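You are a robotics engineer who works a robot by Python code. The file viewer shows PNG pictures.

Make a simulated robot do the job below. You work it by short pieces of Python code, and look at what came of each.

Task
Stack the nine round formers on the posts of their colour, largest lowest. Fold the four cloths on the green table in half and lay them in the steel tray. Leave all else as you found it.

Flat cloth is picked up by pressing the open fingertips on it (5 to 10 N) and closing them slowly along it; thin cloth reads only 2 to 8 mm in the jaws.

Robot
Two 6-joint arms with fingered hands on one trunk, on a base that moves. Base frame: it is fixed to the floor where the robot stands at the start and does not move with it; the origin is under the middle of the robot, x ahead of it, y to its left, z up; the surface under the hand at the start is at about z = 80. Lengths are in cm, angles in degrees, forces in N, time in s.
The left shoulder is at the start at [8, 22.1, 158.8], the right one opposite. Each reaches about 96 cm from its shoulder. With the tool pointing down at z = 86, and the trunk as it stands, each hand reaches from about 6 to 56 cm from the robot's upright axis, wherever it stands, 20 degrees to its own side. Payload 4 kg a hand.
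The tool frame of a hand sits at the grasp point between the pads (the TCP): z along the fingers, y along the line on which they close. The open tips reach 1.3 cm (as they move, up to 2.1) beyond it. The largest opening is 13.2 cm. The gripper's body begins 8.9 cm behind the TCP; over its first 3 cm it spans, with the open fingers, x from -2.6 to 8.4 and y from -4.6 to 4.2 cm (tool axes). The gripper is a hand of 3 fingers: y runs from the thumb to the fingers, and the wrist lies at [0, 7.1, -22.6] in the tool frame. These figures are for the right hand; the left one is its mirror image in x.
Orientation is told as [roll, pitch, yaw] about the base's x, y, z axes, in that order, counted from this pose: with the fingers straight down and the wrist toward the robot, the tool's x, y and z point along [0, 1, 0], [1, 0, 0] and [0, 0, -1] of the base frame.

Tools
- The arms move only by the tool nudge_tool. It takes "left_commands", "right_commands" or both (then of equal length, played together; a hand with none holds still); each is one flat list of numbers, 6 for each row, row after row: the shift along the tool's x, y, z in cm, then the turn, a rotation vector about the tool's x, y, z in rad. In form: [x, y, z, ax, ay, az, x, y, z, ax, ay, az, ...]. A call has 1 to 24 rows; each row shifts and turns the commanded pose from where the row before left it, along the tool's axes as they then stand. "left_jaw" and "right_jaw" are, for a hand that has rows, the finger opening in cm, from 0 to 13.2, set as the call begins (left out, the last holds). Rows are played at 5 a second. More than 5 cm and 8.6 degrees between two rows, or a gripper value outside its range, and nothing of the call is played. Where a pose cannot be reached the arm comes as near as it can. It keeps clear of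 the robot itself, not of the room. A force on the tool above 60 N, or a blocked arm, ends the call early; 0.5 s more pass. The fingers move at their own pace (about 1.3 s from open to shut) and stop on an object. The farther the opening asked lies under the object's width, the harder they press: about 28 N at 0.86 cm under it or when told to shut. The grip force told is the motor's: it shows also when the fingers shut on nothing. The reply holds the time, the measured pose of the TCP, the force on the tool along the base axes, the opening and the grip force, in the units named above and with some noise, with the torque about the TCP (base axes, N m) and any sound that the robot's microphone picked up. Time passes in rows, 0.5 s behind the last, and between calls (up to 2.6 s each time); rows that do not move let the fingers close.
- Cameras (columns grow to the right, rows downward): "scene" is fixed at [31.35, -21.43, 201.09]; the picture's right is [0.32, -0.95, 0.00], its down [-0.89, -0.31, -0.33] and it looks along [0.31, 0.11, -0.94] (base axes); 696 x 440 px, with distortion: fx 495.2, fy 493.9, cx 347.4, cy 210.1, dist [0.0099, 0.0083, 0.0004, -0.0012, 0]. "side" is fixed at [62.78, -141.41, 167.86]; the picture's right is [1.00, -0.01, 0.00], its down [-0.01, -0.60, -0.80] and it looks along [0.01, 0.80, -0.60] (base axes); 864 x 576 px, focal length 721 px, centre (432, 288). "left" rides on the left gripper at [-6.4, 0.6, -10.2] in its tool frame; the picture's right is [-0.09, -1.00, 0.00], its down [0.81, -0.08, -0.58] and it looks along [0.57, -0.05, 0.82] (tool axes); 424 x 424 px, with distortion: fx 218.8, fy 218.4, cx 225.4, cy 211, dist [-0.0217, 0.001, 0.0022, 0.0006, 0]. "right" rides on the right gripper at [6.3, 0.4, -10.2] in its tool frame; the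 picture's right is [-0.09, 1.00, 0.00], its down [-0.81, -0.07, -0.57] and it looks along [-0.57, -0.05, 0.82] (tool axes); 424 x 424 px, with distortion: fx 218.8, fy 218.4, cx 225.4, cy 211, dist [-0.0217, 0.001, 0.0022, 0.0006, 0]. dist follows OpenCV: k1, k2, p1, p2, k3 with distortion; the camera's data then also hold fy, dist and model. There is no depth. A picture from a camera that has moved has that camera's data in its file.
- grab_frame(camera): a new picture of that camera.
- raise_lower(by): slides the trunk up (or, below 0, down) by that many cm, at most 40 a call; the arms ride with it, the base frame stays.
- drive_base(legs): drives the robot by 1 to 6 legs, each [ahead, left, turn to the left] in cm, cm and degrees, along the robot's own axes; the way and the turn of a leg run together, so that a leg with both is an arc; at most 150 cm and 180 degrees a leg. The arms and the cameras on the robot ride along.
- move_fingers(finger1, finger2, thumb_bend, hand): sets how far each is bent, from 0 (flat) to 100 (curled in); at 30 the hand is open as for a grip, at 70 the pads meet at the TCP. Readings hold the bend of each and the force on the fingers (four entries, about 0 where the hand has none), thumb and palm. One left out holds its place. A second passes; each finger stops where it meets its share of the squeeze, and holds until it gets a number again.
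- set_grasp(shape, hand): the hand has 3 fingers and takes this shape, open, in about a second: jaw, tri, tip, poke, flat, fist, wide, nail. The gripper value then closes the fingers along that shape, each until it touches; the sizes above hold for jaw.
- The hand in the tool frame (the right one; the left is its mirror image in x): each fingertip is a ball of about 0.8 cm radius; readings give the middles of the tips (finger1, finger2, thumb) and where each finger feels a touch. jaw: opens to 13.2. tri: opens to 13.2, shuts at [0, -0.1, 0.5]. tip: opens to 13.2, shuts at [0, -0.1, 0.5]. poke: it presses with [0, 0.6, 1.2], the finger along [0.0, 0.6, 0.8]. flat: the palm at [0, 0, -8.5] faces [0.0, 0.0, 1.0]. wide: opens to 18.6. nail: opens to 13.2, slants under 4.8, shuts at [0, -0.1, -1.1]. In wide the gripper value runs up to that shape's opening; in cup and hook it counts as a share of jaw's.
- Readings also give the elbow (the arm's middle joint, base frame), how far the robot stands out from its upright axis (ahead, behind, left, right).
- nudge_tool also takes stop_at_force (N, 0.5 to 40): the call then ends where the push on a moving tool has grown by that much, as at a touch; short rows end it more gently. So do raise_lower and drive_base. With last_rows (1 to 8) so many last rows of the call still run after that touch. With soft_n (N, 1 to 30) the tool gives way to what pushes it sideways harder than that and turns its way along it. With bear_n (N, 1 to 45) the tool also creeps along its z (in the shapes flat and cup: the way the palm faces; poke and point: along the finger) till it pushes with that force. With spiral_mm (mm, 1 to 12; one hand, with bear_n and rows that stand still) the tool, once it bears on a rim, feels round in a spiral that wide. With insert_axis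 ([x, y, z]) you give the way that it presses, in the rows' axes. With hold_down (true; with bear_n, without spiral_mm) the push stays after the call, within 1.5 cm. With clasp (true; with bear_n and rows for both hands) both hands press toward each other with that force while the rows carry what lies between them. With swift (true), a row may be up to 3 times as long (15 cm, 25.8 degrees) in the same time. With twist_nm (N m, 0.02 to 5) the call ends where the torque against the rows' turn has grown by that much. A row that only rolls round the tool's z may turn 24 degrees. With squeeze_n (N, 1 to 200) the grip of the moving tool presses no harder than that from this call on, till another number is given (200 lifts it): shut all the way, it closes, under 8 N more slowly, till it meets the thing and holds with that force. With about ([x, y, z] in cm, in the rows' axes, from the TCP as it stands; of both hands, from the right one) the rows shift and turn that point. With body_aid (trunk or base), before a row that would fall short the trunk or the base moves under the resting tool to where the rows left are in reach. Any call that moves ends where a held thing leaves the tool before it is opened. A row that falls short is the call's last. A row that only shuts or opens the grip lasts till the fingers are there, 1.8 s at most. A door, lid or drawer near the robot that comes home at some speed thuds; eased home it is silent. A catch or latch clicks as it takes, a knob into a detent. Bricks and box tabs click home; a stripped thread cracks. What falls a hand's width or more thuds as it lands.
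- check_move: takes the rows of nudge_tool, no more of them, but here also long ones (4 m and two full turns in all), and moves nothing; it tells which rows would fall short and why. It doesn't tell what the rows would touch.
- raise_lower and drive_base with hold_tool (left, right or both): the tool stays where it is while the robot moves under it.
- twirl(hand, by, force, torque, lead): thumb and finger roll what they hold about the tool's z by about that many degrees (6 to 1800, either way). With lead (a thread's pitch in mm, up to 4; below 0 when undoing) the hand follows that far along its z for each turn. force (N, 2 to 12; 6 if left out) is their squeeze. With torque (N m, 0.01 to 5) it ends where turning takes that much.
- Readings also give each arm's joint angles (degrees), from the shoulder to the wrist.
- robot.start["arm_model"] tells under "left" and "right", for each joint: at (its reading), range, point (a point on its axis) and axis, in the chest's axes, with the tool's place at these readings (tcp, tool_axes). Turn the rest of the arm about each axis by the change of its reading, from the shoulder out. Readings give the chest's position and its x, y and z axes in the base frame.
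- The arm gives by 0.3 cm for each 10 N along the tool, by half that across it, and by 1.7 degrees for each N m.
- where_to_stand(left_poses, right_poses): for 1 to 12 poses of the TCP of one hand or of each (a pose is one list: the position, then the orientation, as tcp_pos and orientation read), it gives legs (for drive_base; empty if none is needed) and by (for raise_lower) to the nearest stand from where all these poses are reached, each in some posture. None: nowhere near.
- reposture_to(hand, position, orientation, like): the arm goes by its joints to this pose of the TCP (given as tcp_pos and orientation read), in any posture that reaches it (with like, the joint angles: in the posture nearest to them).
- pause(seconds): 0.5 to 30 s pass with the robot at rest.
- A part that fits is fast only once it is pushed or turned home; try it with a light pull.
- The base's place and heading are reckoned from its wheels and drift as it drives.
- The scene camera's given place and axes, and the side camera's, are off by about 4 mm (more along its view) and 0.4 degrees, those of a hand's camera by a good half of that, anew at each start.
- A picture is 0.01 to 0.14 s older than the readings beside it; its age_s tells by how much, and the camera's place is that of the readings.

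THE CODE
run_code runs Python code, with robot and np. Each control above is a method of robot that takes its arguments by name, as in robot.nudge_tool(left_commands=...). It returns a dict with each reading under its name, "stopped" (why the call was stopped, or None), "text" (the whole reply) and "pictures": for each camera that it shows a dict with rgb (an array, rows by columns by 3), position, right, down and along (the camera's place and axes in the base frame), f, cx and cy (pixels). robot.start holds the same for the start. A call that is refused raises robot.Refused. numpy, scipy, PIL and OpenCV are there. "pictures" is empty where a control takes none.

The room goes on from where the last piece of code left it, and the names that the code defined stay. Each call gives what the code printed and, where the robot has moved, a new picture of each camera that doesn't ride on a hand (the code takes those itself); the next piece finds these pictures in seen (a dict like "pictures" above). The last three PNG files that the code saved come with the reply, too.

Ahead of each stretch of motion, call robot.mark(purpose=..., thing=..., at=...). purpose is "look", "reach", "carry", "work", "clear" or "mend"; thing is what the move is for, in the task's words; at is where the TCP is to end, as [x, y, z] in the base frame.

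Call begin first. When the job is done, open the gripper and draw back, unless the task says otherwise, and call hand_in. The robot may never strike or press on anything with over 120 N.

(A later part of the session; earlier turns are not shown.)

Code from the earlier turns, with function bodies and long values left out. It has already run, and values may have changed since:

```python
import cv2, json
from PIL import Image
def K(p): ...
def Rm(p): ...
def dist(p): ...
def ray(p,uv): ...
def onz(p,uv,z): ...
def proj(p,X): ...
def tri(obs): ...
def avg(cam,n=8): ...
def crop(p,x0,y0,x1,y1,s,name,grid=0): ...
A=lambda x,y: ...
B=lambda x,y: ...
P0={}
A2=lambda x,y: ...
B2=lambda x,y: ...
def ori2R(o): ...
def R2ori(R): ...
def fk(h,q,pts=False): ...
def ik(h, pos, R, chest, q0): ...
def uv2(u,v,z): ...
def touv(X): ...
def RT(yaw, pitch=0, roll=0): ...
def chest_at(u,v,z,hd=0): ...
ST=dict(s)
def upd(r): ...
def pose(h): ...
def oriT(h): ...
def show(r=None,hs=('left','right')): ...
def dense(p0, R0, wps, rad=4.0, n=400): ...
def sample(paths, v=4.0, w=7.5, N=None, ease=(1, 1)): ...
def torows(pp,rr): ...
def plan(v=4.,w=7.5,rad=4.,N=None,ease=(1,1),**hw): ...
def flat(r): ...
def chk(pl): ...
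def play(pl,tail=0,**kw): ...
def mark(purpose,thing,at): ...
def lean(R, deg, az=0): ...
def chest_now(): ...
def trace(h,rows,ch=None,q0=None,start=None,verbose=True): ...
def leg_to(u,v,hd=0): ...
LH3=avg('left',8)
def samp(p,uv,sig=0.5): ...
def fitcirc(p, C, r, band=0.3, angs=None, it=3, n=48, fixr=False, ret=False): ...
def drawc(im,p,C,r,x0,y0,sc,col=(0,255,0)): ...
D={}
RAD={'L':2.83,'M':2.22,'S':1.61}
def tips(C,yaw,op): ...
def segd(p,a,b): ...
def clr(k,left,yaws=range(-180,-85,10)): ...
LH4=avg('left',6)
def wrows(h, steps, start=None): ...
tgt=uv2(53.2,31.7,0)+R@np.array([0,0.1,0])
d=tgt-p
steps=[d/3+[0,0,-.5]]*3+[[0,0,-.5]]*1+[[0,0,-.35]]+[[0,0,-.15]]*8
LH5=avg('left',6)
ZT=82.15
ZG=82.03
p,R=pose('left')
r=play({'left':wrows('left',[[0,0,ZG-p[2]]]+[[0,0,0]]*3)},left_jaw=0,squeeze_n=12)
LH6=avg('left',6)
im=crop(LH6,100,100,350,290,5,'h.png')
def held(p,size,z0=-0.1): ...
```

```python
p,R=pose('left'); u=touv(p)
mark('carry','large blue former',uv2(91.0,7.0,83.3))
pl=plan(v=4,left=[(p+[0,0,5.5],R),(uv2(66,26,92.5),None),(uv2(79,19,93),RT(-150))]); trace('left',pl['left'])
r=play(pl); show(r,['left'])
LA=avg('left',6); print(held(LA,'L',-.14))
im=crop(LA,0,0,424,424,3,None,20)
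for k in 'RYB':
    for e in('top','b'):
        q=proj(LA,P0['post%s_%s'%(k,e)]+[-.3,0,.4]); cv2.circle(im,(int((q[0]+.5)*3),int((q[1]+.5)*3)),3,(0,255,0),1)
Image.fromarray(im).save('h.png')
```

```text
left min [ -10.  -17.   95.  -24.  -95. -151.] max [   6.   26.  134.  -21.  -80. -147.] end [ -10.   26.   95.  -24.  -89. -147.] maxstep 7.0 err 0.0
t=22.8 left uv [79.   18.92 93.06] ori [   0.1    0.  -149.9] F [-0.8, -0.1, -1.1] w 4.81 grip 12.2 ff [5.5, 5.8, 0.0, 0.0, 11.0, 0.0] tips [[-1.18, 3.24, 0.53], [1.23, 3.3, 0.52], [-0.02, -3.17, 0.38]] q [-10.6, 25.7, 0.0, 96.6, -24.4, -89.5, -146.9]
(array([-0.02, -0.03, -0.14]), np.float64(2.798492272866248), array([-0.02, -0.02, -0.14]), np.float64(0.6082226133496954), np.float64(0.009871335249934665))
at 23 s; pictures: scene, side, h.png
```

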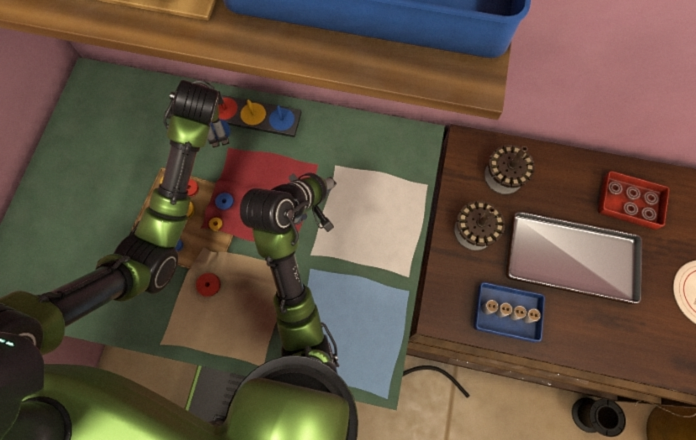

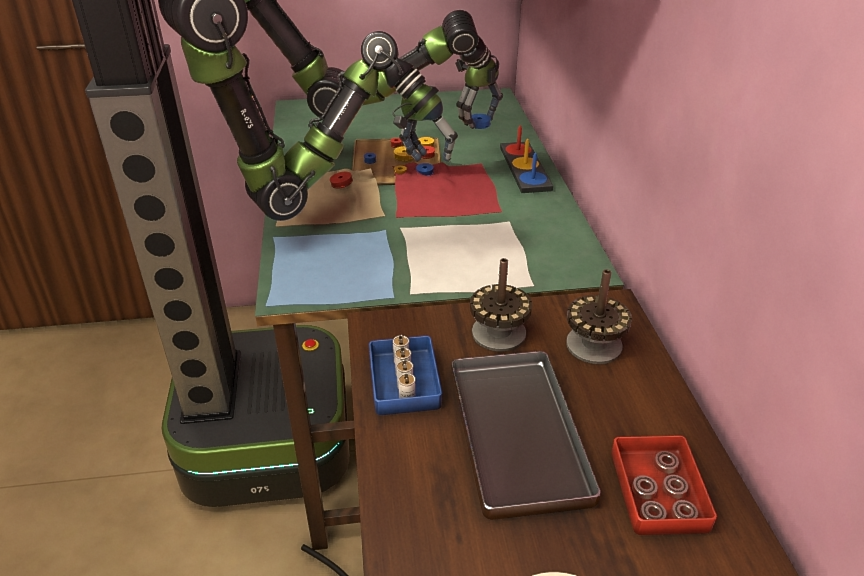

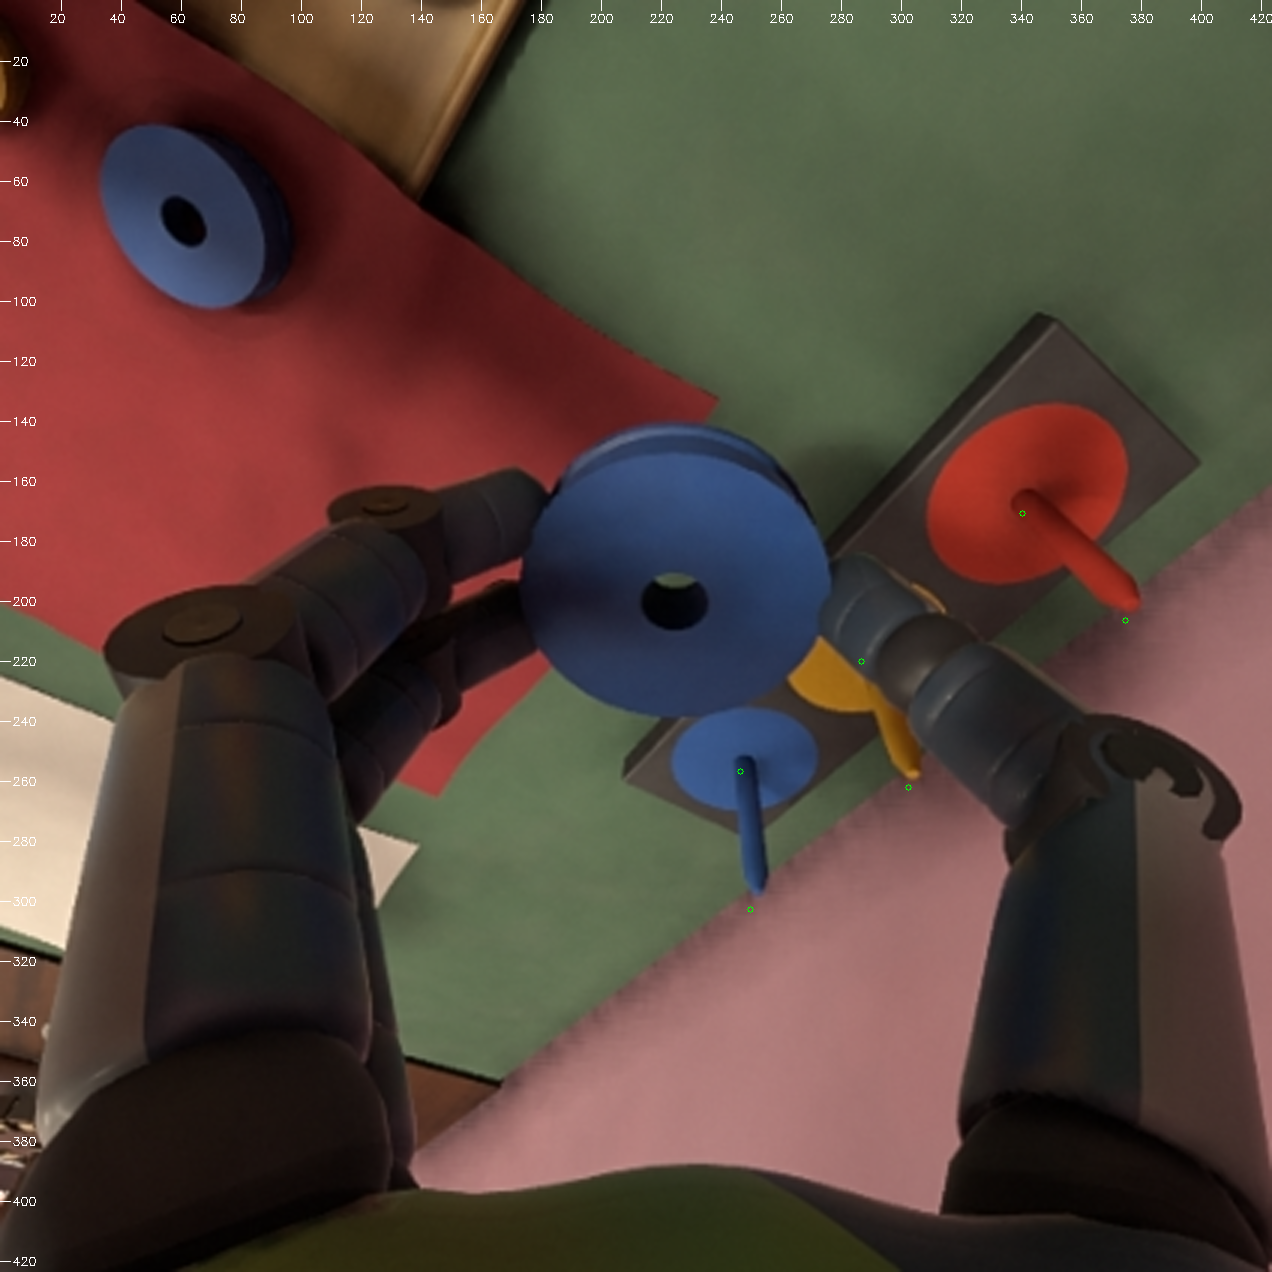

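```python
r=play(plan(v=3,left=[(uv2(85.3,13.1,92.0),RT(-150))])); show(r,['left'])
LB=avg('left',8); print(held(LB,'L',-.14))
crop(LB,170,110,424,330,6,'h.png',10)
crop(LA,200,90,424,320,6,'a.png',10)
crop(LH3,240,280,360,400,10,'b.png',10)
```

```text
t=24.1 left uv [85.26 13.04 91.95] ori [   0.1    0.1 -149.9] F [-0.7, -0.3, -1.5] w 4.81 grip 12.1 ff [5.5, 5.9, 0.0, 0.0, 11.0, 0.1] tips [[-1.18, 3.24, 0.53], [1.23, 3.3, 0.52], [-0.02, -3.17, 0.38]] q [-15.3, 35.9, 0.0, 77.4, -27.3, -83.1, -139.2]
(array([-0.01, -0.03, -0.14]), np.float64(2.798933289159552), array([ 0.01, -0.02, -0.14]), np.float64(0.6047034006447738), np.float64(0.011405029240939217))
at 24 s; pictures: scene, side, h.png, a.png, b.png
```

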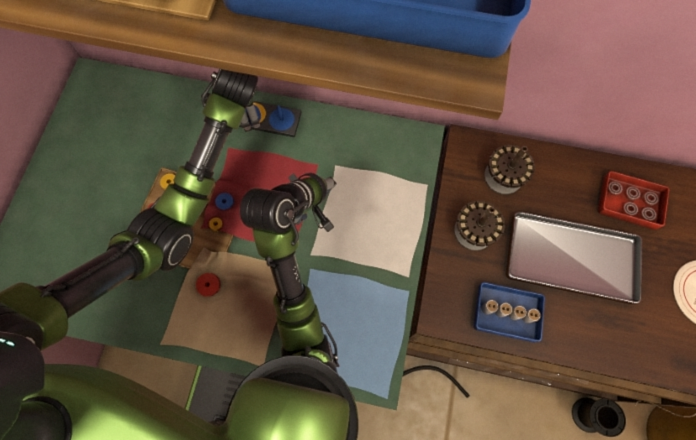

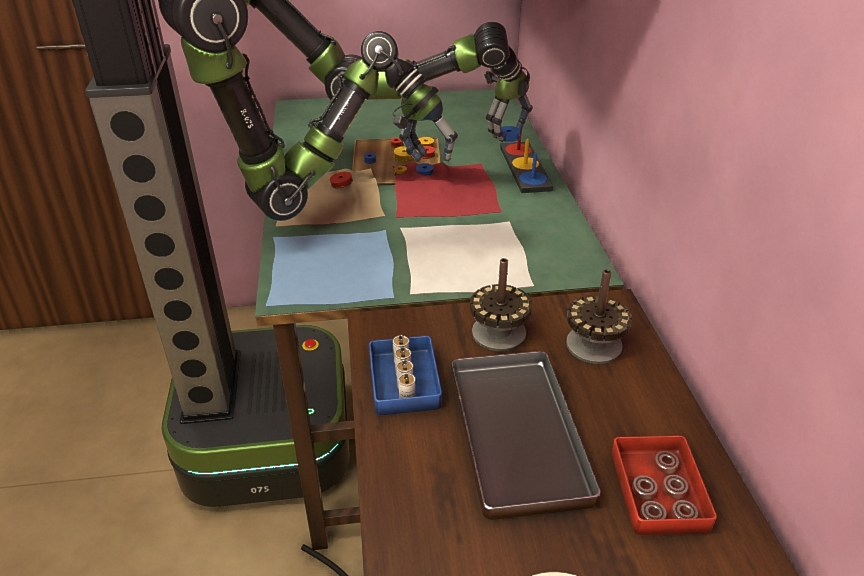

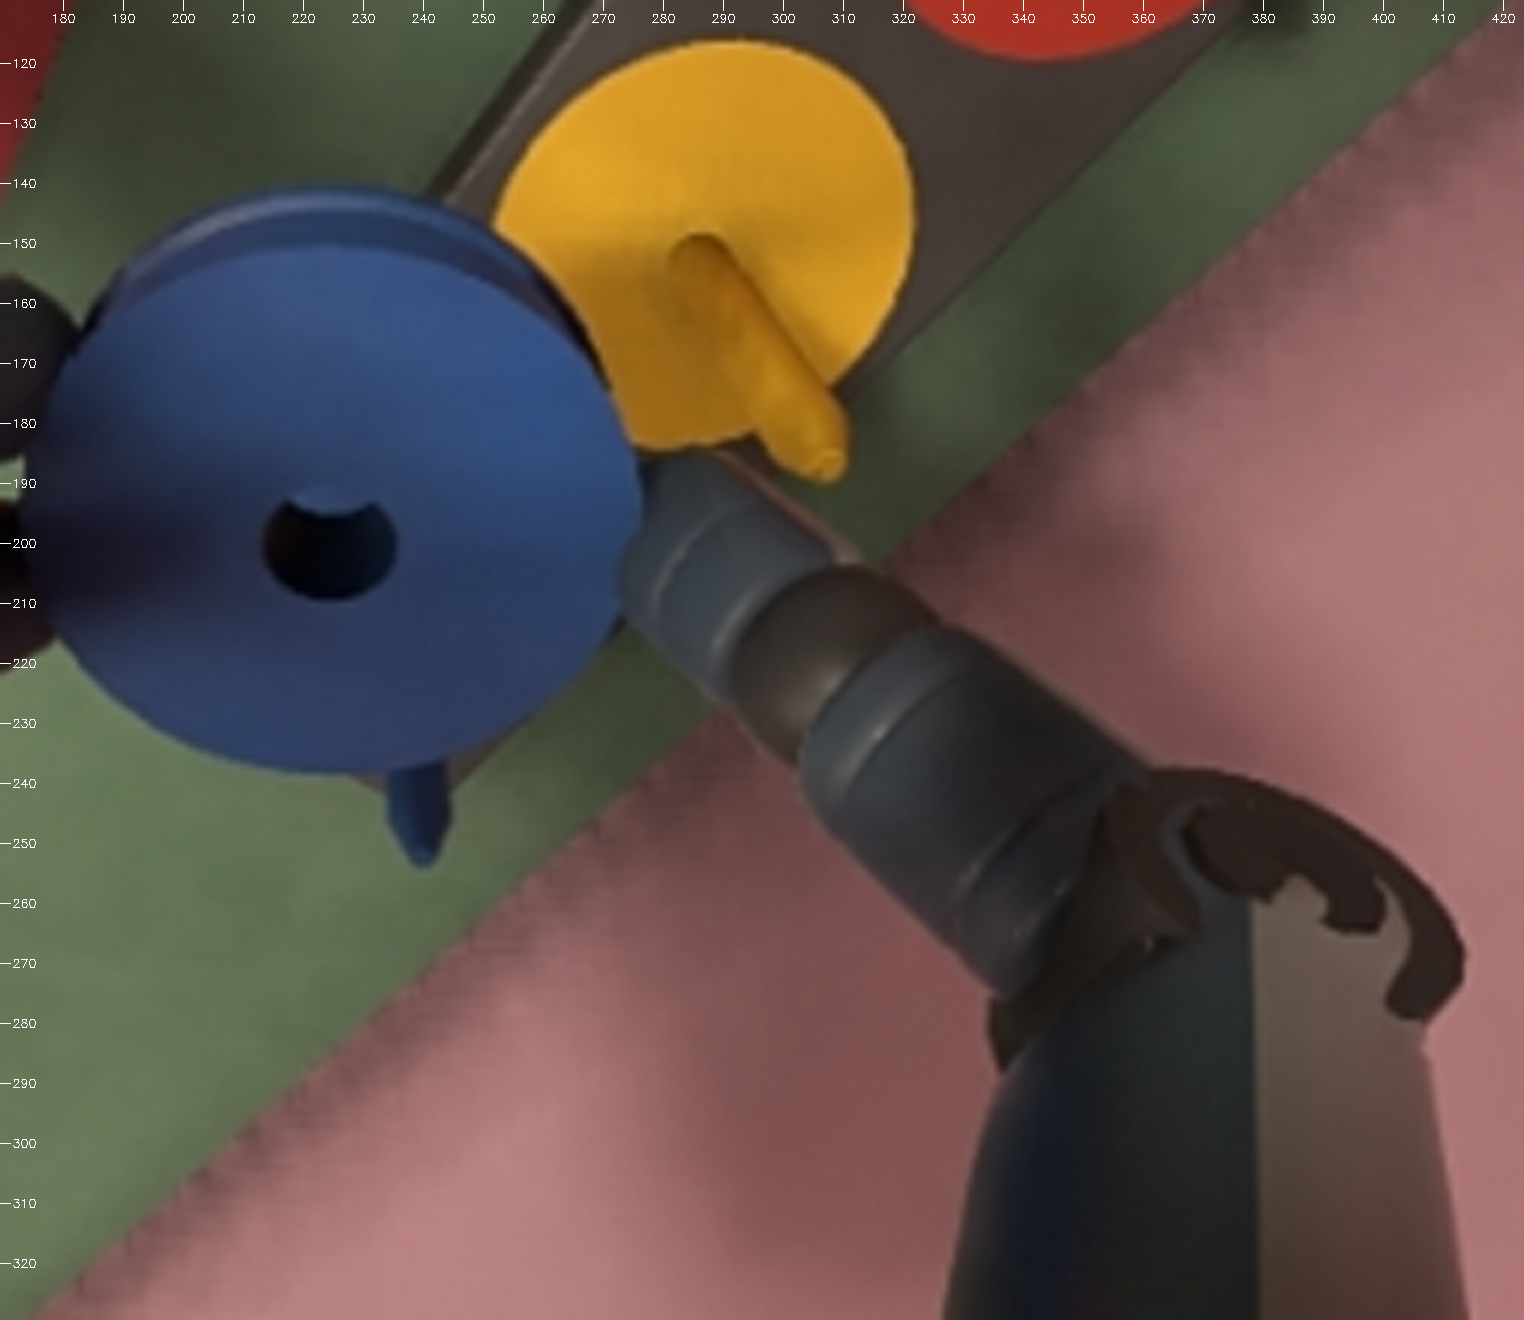

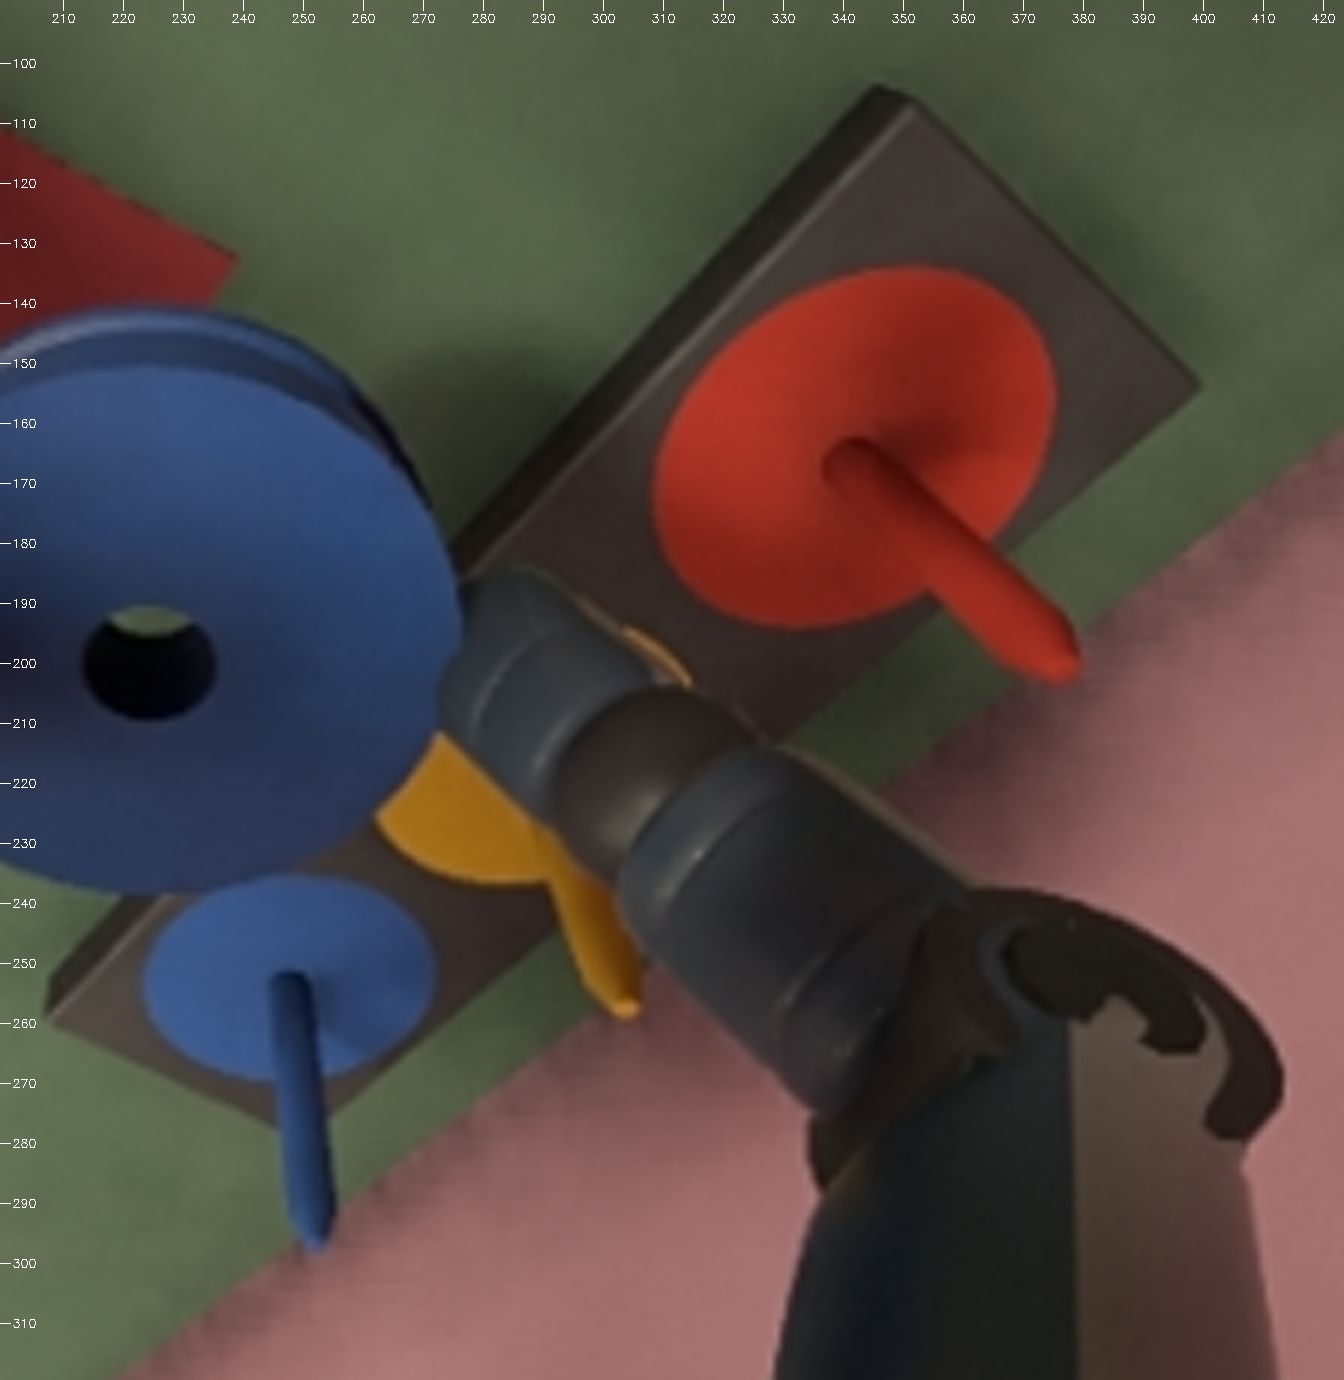

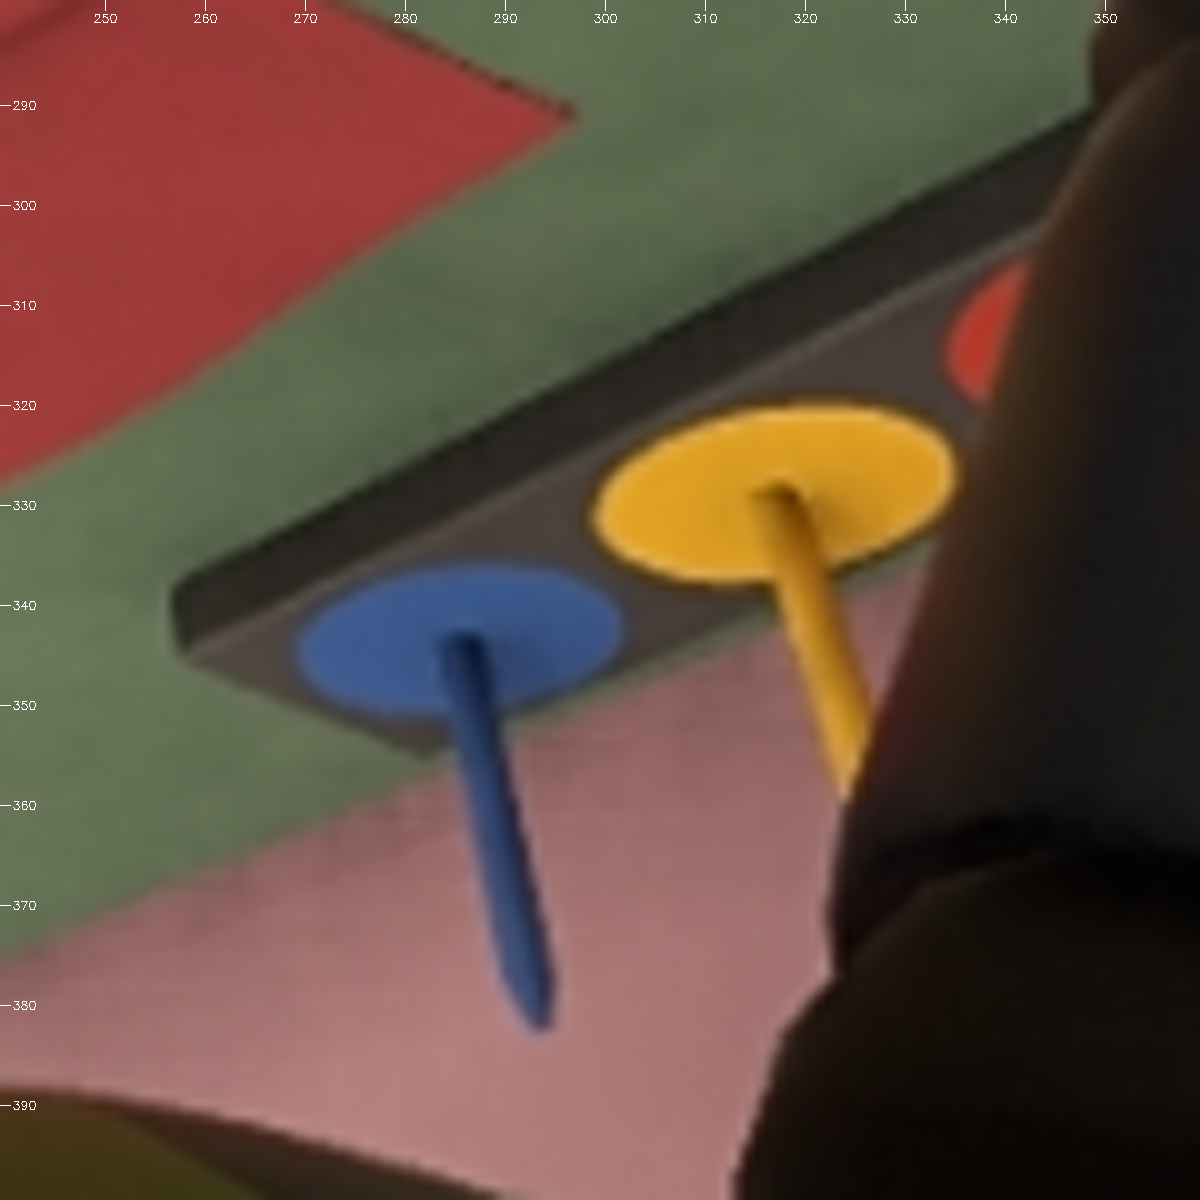

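```python
px=lambda x0,y0,sc:(lambda x,y:(x0+(x+.5)/sc-.5,y0+(y+.5)/sc-.5))
a_=px(200,90,6); b_=px(170,110,6); c_=px(240,280,10)
print('B',[ (touv(x[0]),x[1]) for x in [tri([(LA,a_(317,1244)),(LB,b_(423,858))]),tri([(LA,a_(317,1244)),(LB,b_(423,858)),(LH3,c_(540,1029))])]])
x=tri([(LA,a_(624,1009)),(LB,b_(826,466))]); print('Y',touv(x[0]),x[1]); zt=x[0][2]
print('B on z',touv(onz(LB,b_(423,858),zt)),'R on z',touv(onz(LA,a_(1063,667),zt)))
for z in(81.4,81.6,81.8):
  for nm,p,c in [('B LA',LA,(91.2,7.6)),('B LH3',LH3,(91.2,7.6)),('Y LB',LB,(91.2,15.7)),('Y LH3',LH3,(91.2,15.7)),('R LA',LA,(91.2,23.7)),('R LB',LB,(91.2,23.7))]:
    C,rr,e=fitcirc(p,uv2(*c,z),3.3,.7,it=5); print(z,nm,touv(C),round(rr,3),round(e,3))
crop(LB,260,0,424,130,8,'h.png',10)
```

```text
B [(array([90.97,  7.5 , 88.4 ]), [array([-0.5,  0.1]), array([ 0.6, -0.2])]), (array([91.05,  7.42, 88.3 ]), [array([-0.4, -0.1]), array([ 0.7, -0.1]), array([-0.1,  0.1])])]
Y [90.8  15.53 88.47] [array([-0.5, -0.1]), array([0.6, 0. ])]
B on z [90.88  7.52 88.47] R on z [90.74 23.61 88.47]
81.4 B LA [91.15  7.42 81.4 ] 3.449 0.016
81.4 B LH3 [91.21  7.34 81.4 ] 3.412 0.037
81.4 Y LB [90.93 15.49 81.4 ] 3.442 0.015
81.4 Y LH3 [91.16 15.36 81.4 ] 3.425 0.031
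81.4 R LA [91.02 23.63 81.4 ] 3.464 0.013
81.4 R LB [90.85 23.59 81.4 ] 3.447 0.008
81.6 B LA [91.01  7.57 81.6 ] 3.418 0.015
81.6 B LH3 [90.82  7.61 81.6 ] 3.38 0.034
81.6 Y LB [90.84 15.52 81.6 ] 3.409 0.015
81.6 Y LH3 [90.77 15.56 81.6 ] 3.391 0.031
81.6 R LA [90.88 23.63 81.6 ] 3.432 0.012
81.6 R LB [90.76 23.54 81.6 ] 3.413 0.009
81.8 B LA [90.86  7.72 81.8 ] 3.387 0.016
81.8 B LH3 [90.43  7.88 81.8 ] 3.345 0.036
81.8 Y LB [90.75 15.54 81.8 ] 3.376 0.015
81.8 Y LH3 [90.38 15.76 81.8 ] 3.36 0.029
81.8 R LA [90.74 23.64 81.8 ] 3.4 0.011
81.8 R LB [90.67 23.49 81.8 ] 3.381 0.008
at 24 s; pictures: h.png
```

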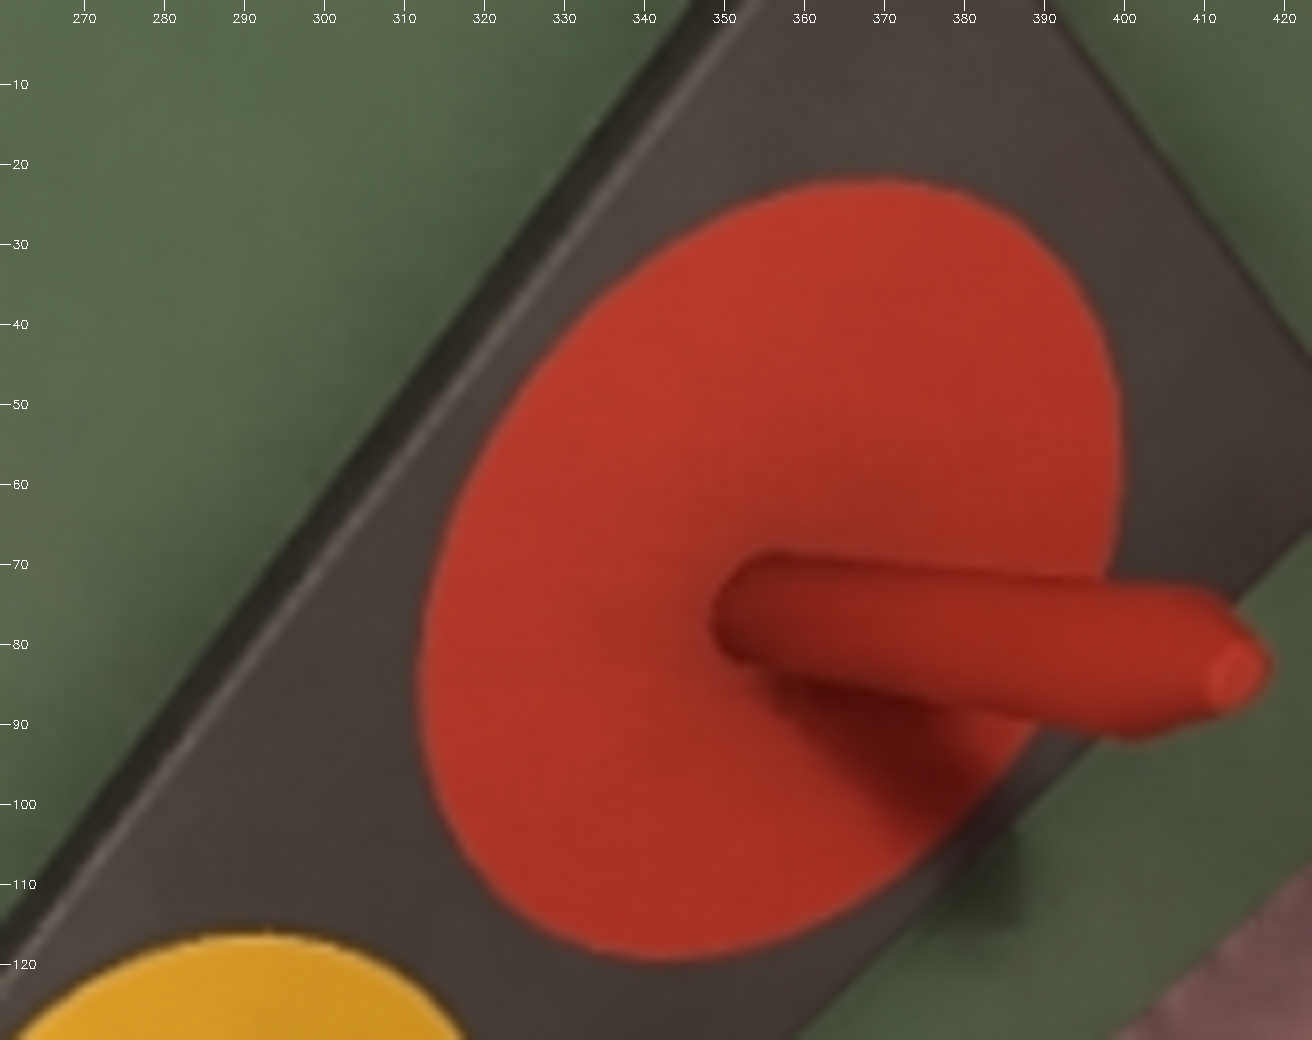

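```python
x=tri([(LA,a_(1063,667)),(LB,px(260,0,8)(1236,676))]); print('R',touv(x[0]),x[1])
POST={'b':uv2(90.92,7.52,88.45),'y':uv2(90.82,15.53,88.45),'r':uv2(90.73,23.55,88.45)}; ZP=81.65
RP=RT(-150)
off=np.array([0,-.025,0]); tg=POST['b']-RP@off
r=play(plan(v=2.5,rad=1.2,left=[([tg[0],tg[1],91.6],RP),([tg[0],tg[1],90.4],RP)])); show(r,['left'])
p,R=pose('left'); d=tg-p; d[2]=0; print('err',d)
steps=[d+[0,0,-.3]]+[[0,0,-.35]]*4
r=play({'left':wrows('left',steps)},stop_at_force=5); show(r,['left'])
LC=avg('left',4); crop(LC,100,60,350,290,5,'h.png',20); print(held(LC,'L',-.14))
```

```text
R [90.84 23.58 88.33] [array([-0.6, -0.1]), array([0.9, 0. ])]
t=26.6 left uv [90.88  7.6  90.35] ori [   0.     0.  -150.4] F [-0.2, 0.0, -1.1] w 4.81 grip 11.9 ff [5.5, 5.8, 0.0, 0.0, 10.9, 0.0] tips [[-1.18, 3.24, 0.53], [1.23, 3.3, 0.52], [-0.02, -3.17, 0.38]] q [-18.6, 48.4, 0.0, 51.9, -29.8, -73.1, -130.5]
err [ 0.03 -0.09  0.  ]
t=28.0 left uv [90.95  7.55 88.69] ori [  -0.1   -0.1 -150.4] F [-0.1, 0.1, -0.4] w 4.81 grip 12.0 ff [5.4, 5.7, 0.0, 0.0, 10.9, 0.1] tips [[-1.18, 3.24, 0.53], [1.23, 3.3, 0.52], [-0.02, -3.17, 0.38]] q [-18.6, 48.5, 0.0, 49.0, -30.3, -70.7, -129.0]
(array([-0.01, -0.03, -0.14]), np.float64(2.791905795874476), array([-0.  , -0.02, -0.14]), np.float64(0.6069584543135099), np.float64(0.01017691220696837))
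at 28 s; pictures: scene, side, h.png
```

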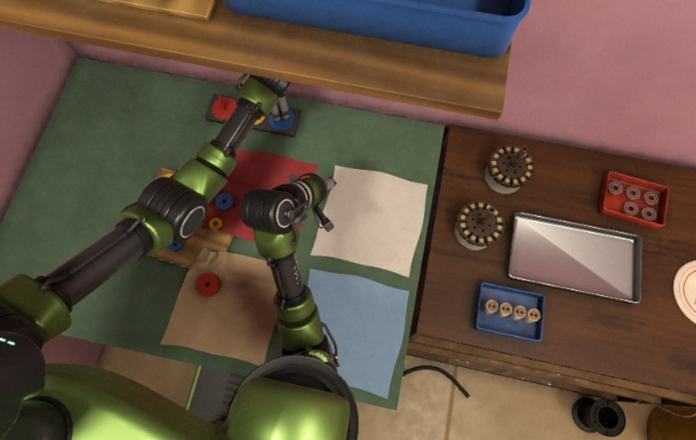

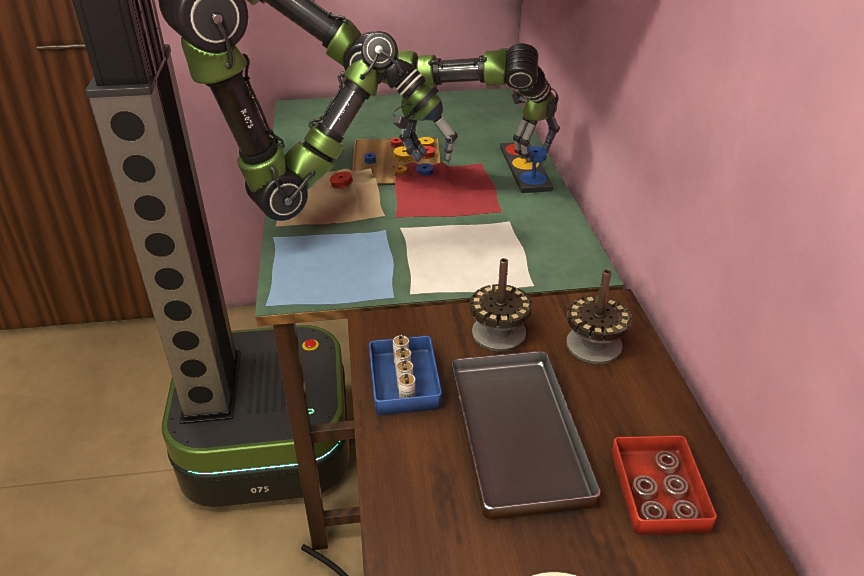

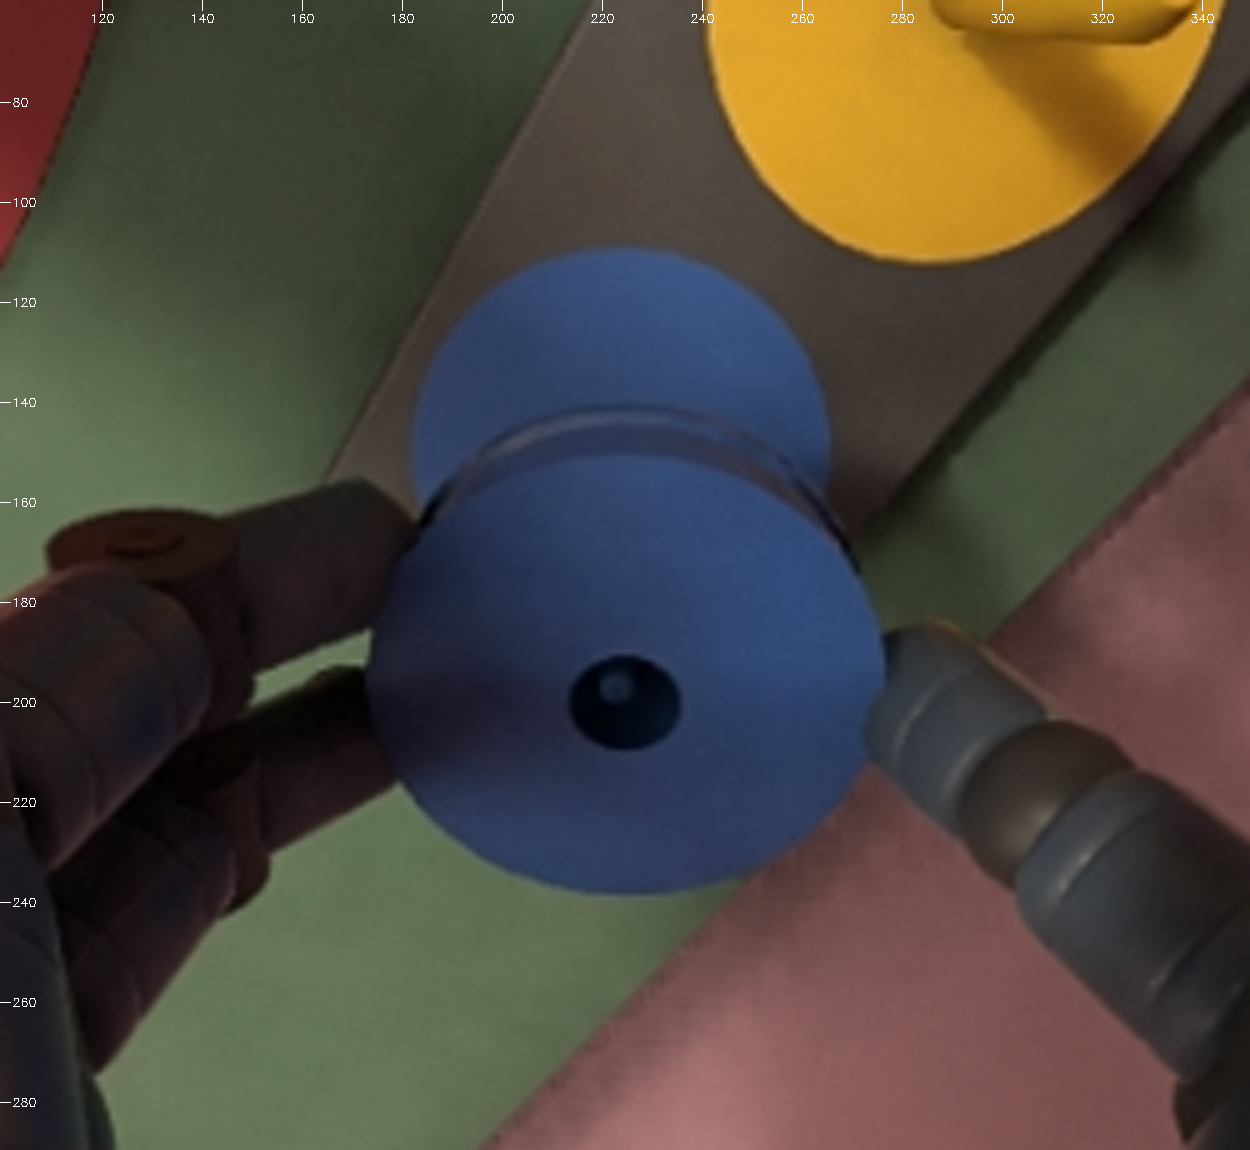

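```python
tipB=onz(LC,px(100,60,5)(616,686),88.45); print('tip',touv(tipB))
POST['b']=(POST['b']+2*tipB)/3
p,R=pose('left'); tg=POST['b']-R@off; d=tg-p; d[2]=0; print(d)
n=10; dz=(83.55-p[2])/n
steps=[d/2+[0,0,dz]]*2+[[0,0,dz]]*(n-2)+[[0,0,-.15]]*5
r=play({'left':wrows('left',steps+[[0,0,.06]])},stop_at_force=4,last_rows=1); show(r,['left']); print([l for l in r['text'].split('\n') if 'touch in' in l])
LC2=avg('left',4); crop(LC2,100,60,350,290,5,'h.png',20); print(held(LC2,'L',-.14))
```

```text
tip [90.89  7.5  88.45]
[-0.07 -0.06  0.  ]
STOPPED: stopped in row 16 (left hand): the force on the tool changed by as much as was asked; the commanded pose now lies on the row's line, as far along as the tool got
t=31.9 left uv [90.9  7.5 83.1] ori [   0.    -0.1 -150.4] F [-0.6, -0.4, 0.9] w 4.76 grip 12.5 ff [5.6, 6.3, 0.0, 0.1, 10.6, 0.0] tips [[-1.18, 3.24, 0.53], [1.24, 3.24, 0.49], [0.0, -3.32, 0.41]] q [-18.6, 49.7, 0.0, 37.4, -32.6, -61.8, -123.1]
[]
(array([-0.  , -0.09, -0.14]), np.float64(2.7977756036925125), array([-0.01, -0.09, -0.14]), np.float64(0.6052904101137231), np.float64(0.007780846792360681))
at 32 s; pictures: scene, side, h.png
```

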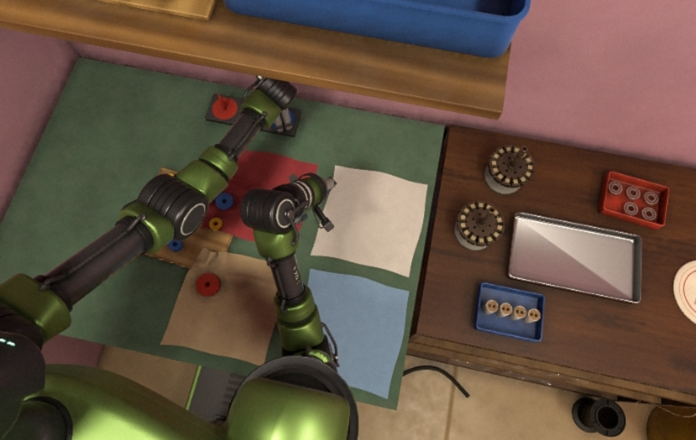

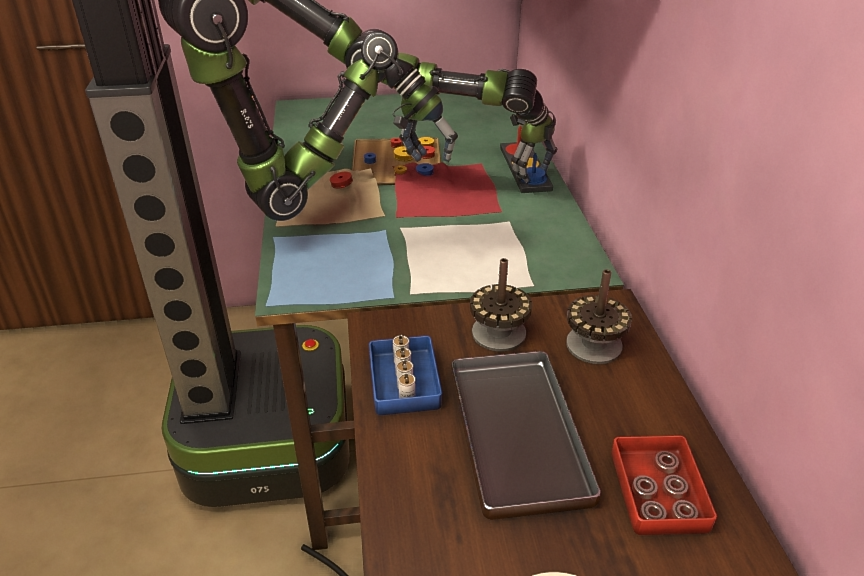

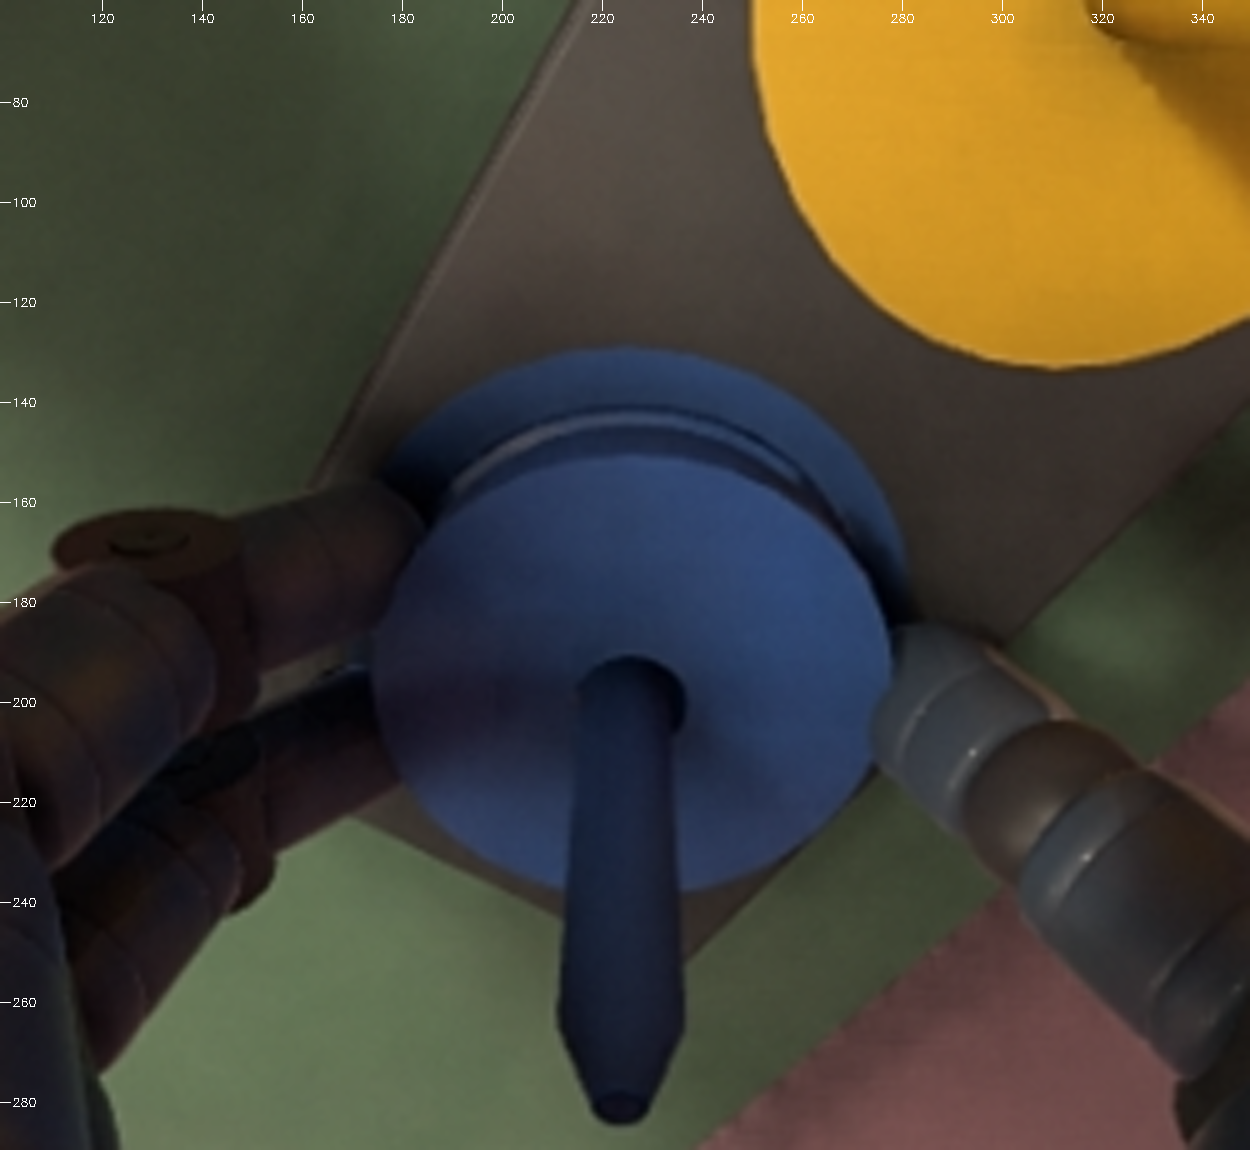

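```python
def locate(k,views,z=ZT):
    out=[]
    for p in views:
        c=onz(p,proj(p,D[k]),z) if abs(D[k][2]-z)>.01 else D[k]
        h,rh,e=fitcirc(p,c,0.6,.25); out.append(np.r_[touv(h)[:2],rh,e])
    return np.array(out)
for k in['yL','rM','yS','bM','rS','bS','yM']:
    o=locate(k,[LH3,LH4,LH5,LH6]); print(k,o.round(2).tolist())
DD={'yL':(60.45,25.40),'rM':(66.35,25.6),'rS':(58.87,32.3),'bS':(51.2,24.0),'yM':(66.78,31.08),'yS':(58.42,15.85),'bM':(64.68,15.45)}
def go_pick(C,yaw,op,zg=None,zs=91.3,zend=None,dry=False):
    p,R=pose('left'); Rg=RT(yaw) if np.isscalar(yaw) else yaw; zg=zg or ZG
    g=np.array([C[0],C[1],zg])-Rg@np.array([0,-.04,0]); ze=zend or zg
    up=np.array([p[0],p[1],zs+1.2])
    wps=[(up,R,2.0),(g+[0,0,6.5],Rg,3.5),(g+[0,0,ze-zg],Rg)]
    pl=plan(v=4.2,left=wps,ease=(1,0))['left']
    # slow last part: split the last two rows
    a=pl[-1].copy(); pl=np.vstack([np.zeros((1,6)),pl[:-1],a*.55,a*.3,a*.15])
    Q,E=trace('left',pl); print(len(pl),'rows')
    if dry or max(E)>.05: return None
    return play({'left':pl},left_jaw=op)
go_pick(uv2(*DD['yL'],0),-125,6.8,dry=True)
```

```text
yL [[60.39, 25.46, 0.59, 0.01], [60.39, 25.52, 0.58, 0.01], [60.44, 25.42, 0.59, 0.01], [60.43, 25.45, 0.59, 0.01]]
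rM [[66.29, 25.63, 0.57, 0.02], [66.33, 25.66, 0.59, 0.02], [66.4, 25.58, 0.59, 0.02], [66.38, 25.6, 0.59, 0.02]]
yS [[58.4, 15.91, 0.56, 0.02], [58.42, 15.98, 0.58, 0.02], [58.45, 15.85, 0.57, 0.01], [58.45, 15.92, 0.57, 0.02]]
bM [[64.67, 15.48, 0.55, 0.03], [64.69, 15.51, 0.56, 0.03], [64.63, 15.54, 0.48, 0.02], [64.74, 15.43, 0.59, 0.02]]
rS [[58.85, 32.33, 0.6, 0.01], [58.87, 32.36, 0.59, 0.01], [58.93, 32.31, 0.61, 0.01], [58.9, 32.33, 0.6, 0.01]]
bS [[51.2, 24.06, 0.59, 0.01], [51.15, 24.2, 0.5, 0.03], [51.23, 23.99, 0.62, 0.02], [51.33, 24.09, 0.72, 0.03]]
yM [[66.74, 31.13, 0.65, 0.02], [66.73, 31.11, 0.6, 0.02], [66.71, 30.96, 0.49, 0.01], [66.39, 31.04, 0.42, 0.03]]
left min [ -18.   -5.   35.  -35. -100. -133.] max [  -8.   50.  121.  -29.  -61. -123.] end [  -8.   -5.  117.  -35.  -91. -125.] maxstep 13.0 err 0.0
16 rows
at 32 s; pictures: none, as the robot has not moved
```

```python
DD={'yL':(60.42,25.45),'rM':(66.36,25.6),'rS':(58.89,32.33),'bS':(51.22,24.03),'yM':(66.73,31.1),'yS':(58.44,15.9),'bM':(64.7,15.47)}
mark('reach','large yellow former',uv2(*DD['yL'],ZG))
r=go_pick(uv2(*DD['yL'],0),-125,6.8); show(r,['left'])
Lx=avg('left',4); crop(Lx,0,0,424,424,3,'h.png',20); print(held(Lx,'L',pose('left')[0][2]-ZT))
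```

```text
left min [ -18.   -5.   35.  -35. -100. -133.] max [  -8.   50.  122.  -29.  -61. -123.] end [  -8.   -5.  117.  -35.  -91. -125.] maxstep 13.0 err 0.0
16 rows
t=37.0 left uv [60.3  25.39 82.16] ori [  -0.2    0.2 -124.9] F [0.3, 0.0, 0.5] w 6.71 grip 0.1 ff [0.0, 0.1, 0.0, 0.0, 0.1, 0.0] tips [[-1.27, 4.24, 0.49], [1.16, 4.17, 0.46], [0.01, -4.29, 0.43]] q [-8.7, -4.7, 0.0, 117.3, -35.4, -91.6, -124.5]
(array([ 0.03, -0.04,  0.01]), np.float64(2.833717118315486), array([-0.15, -0.13,  0.01]), np.float64(0.6102938737128555), np.float64(0.04230535622441116))
at 37 s; pictures: scene, side, h.png
```

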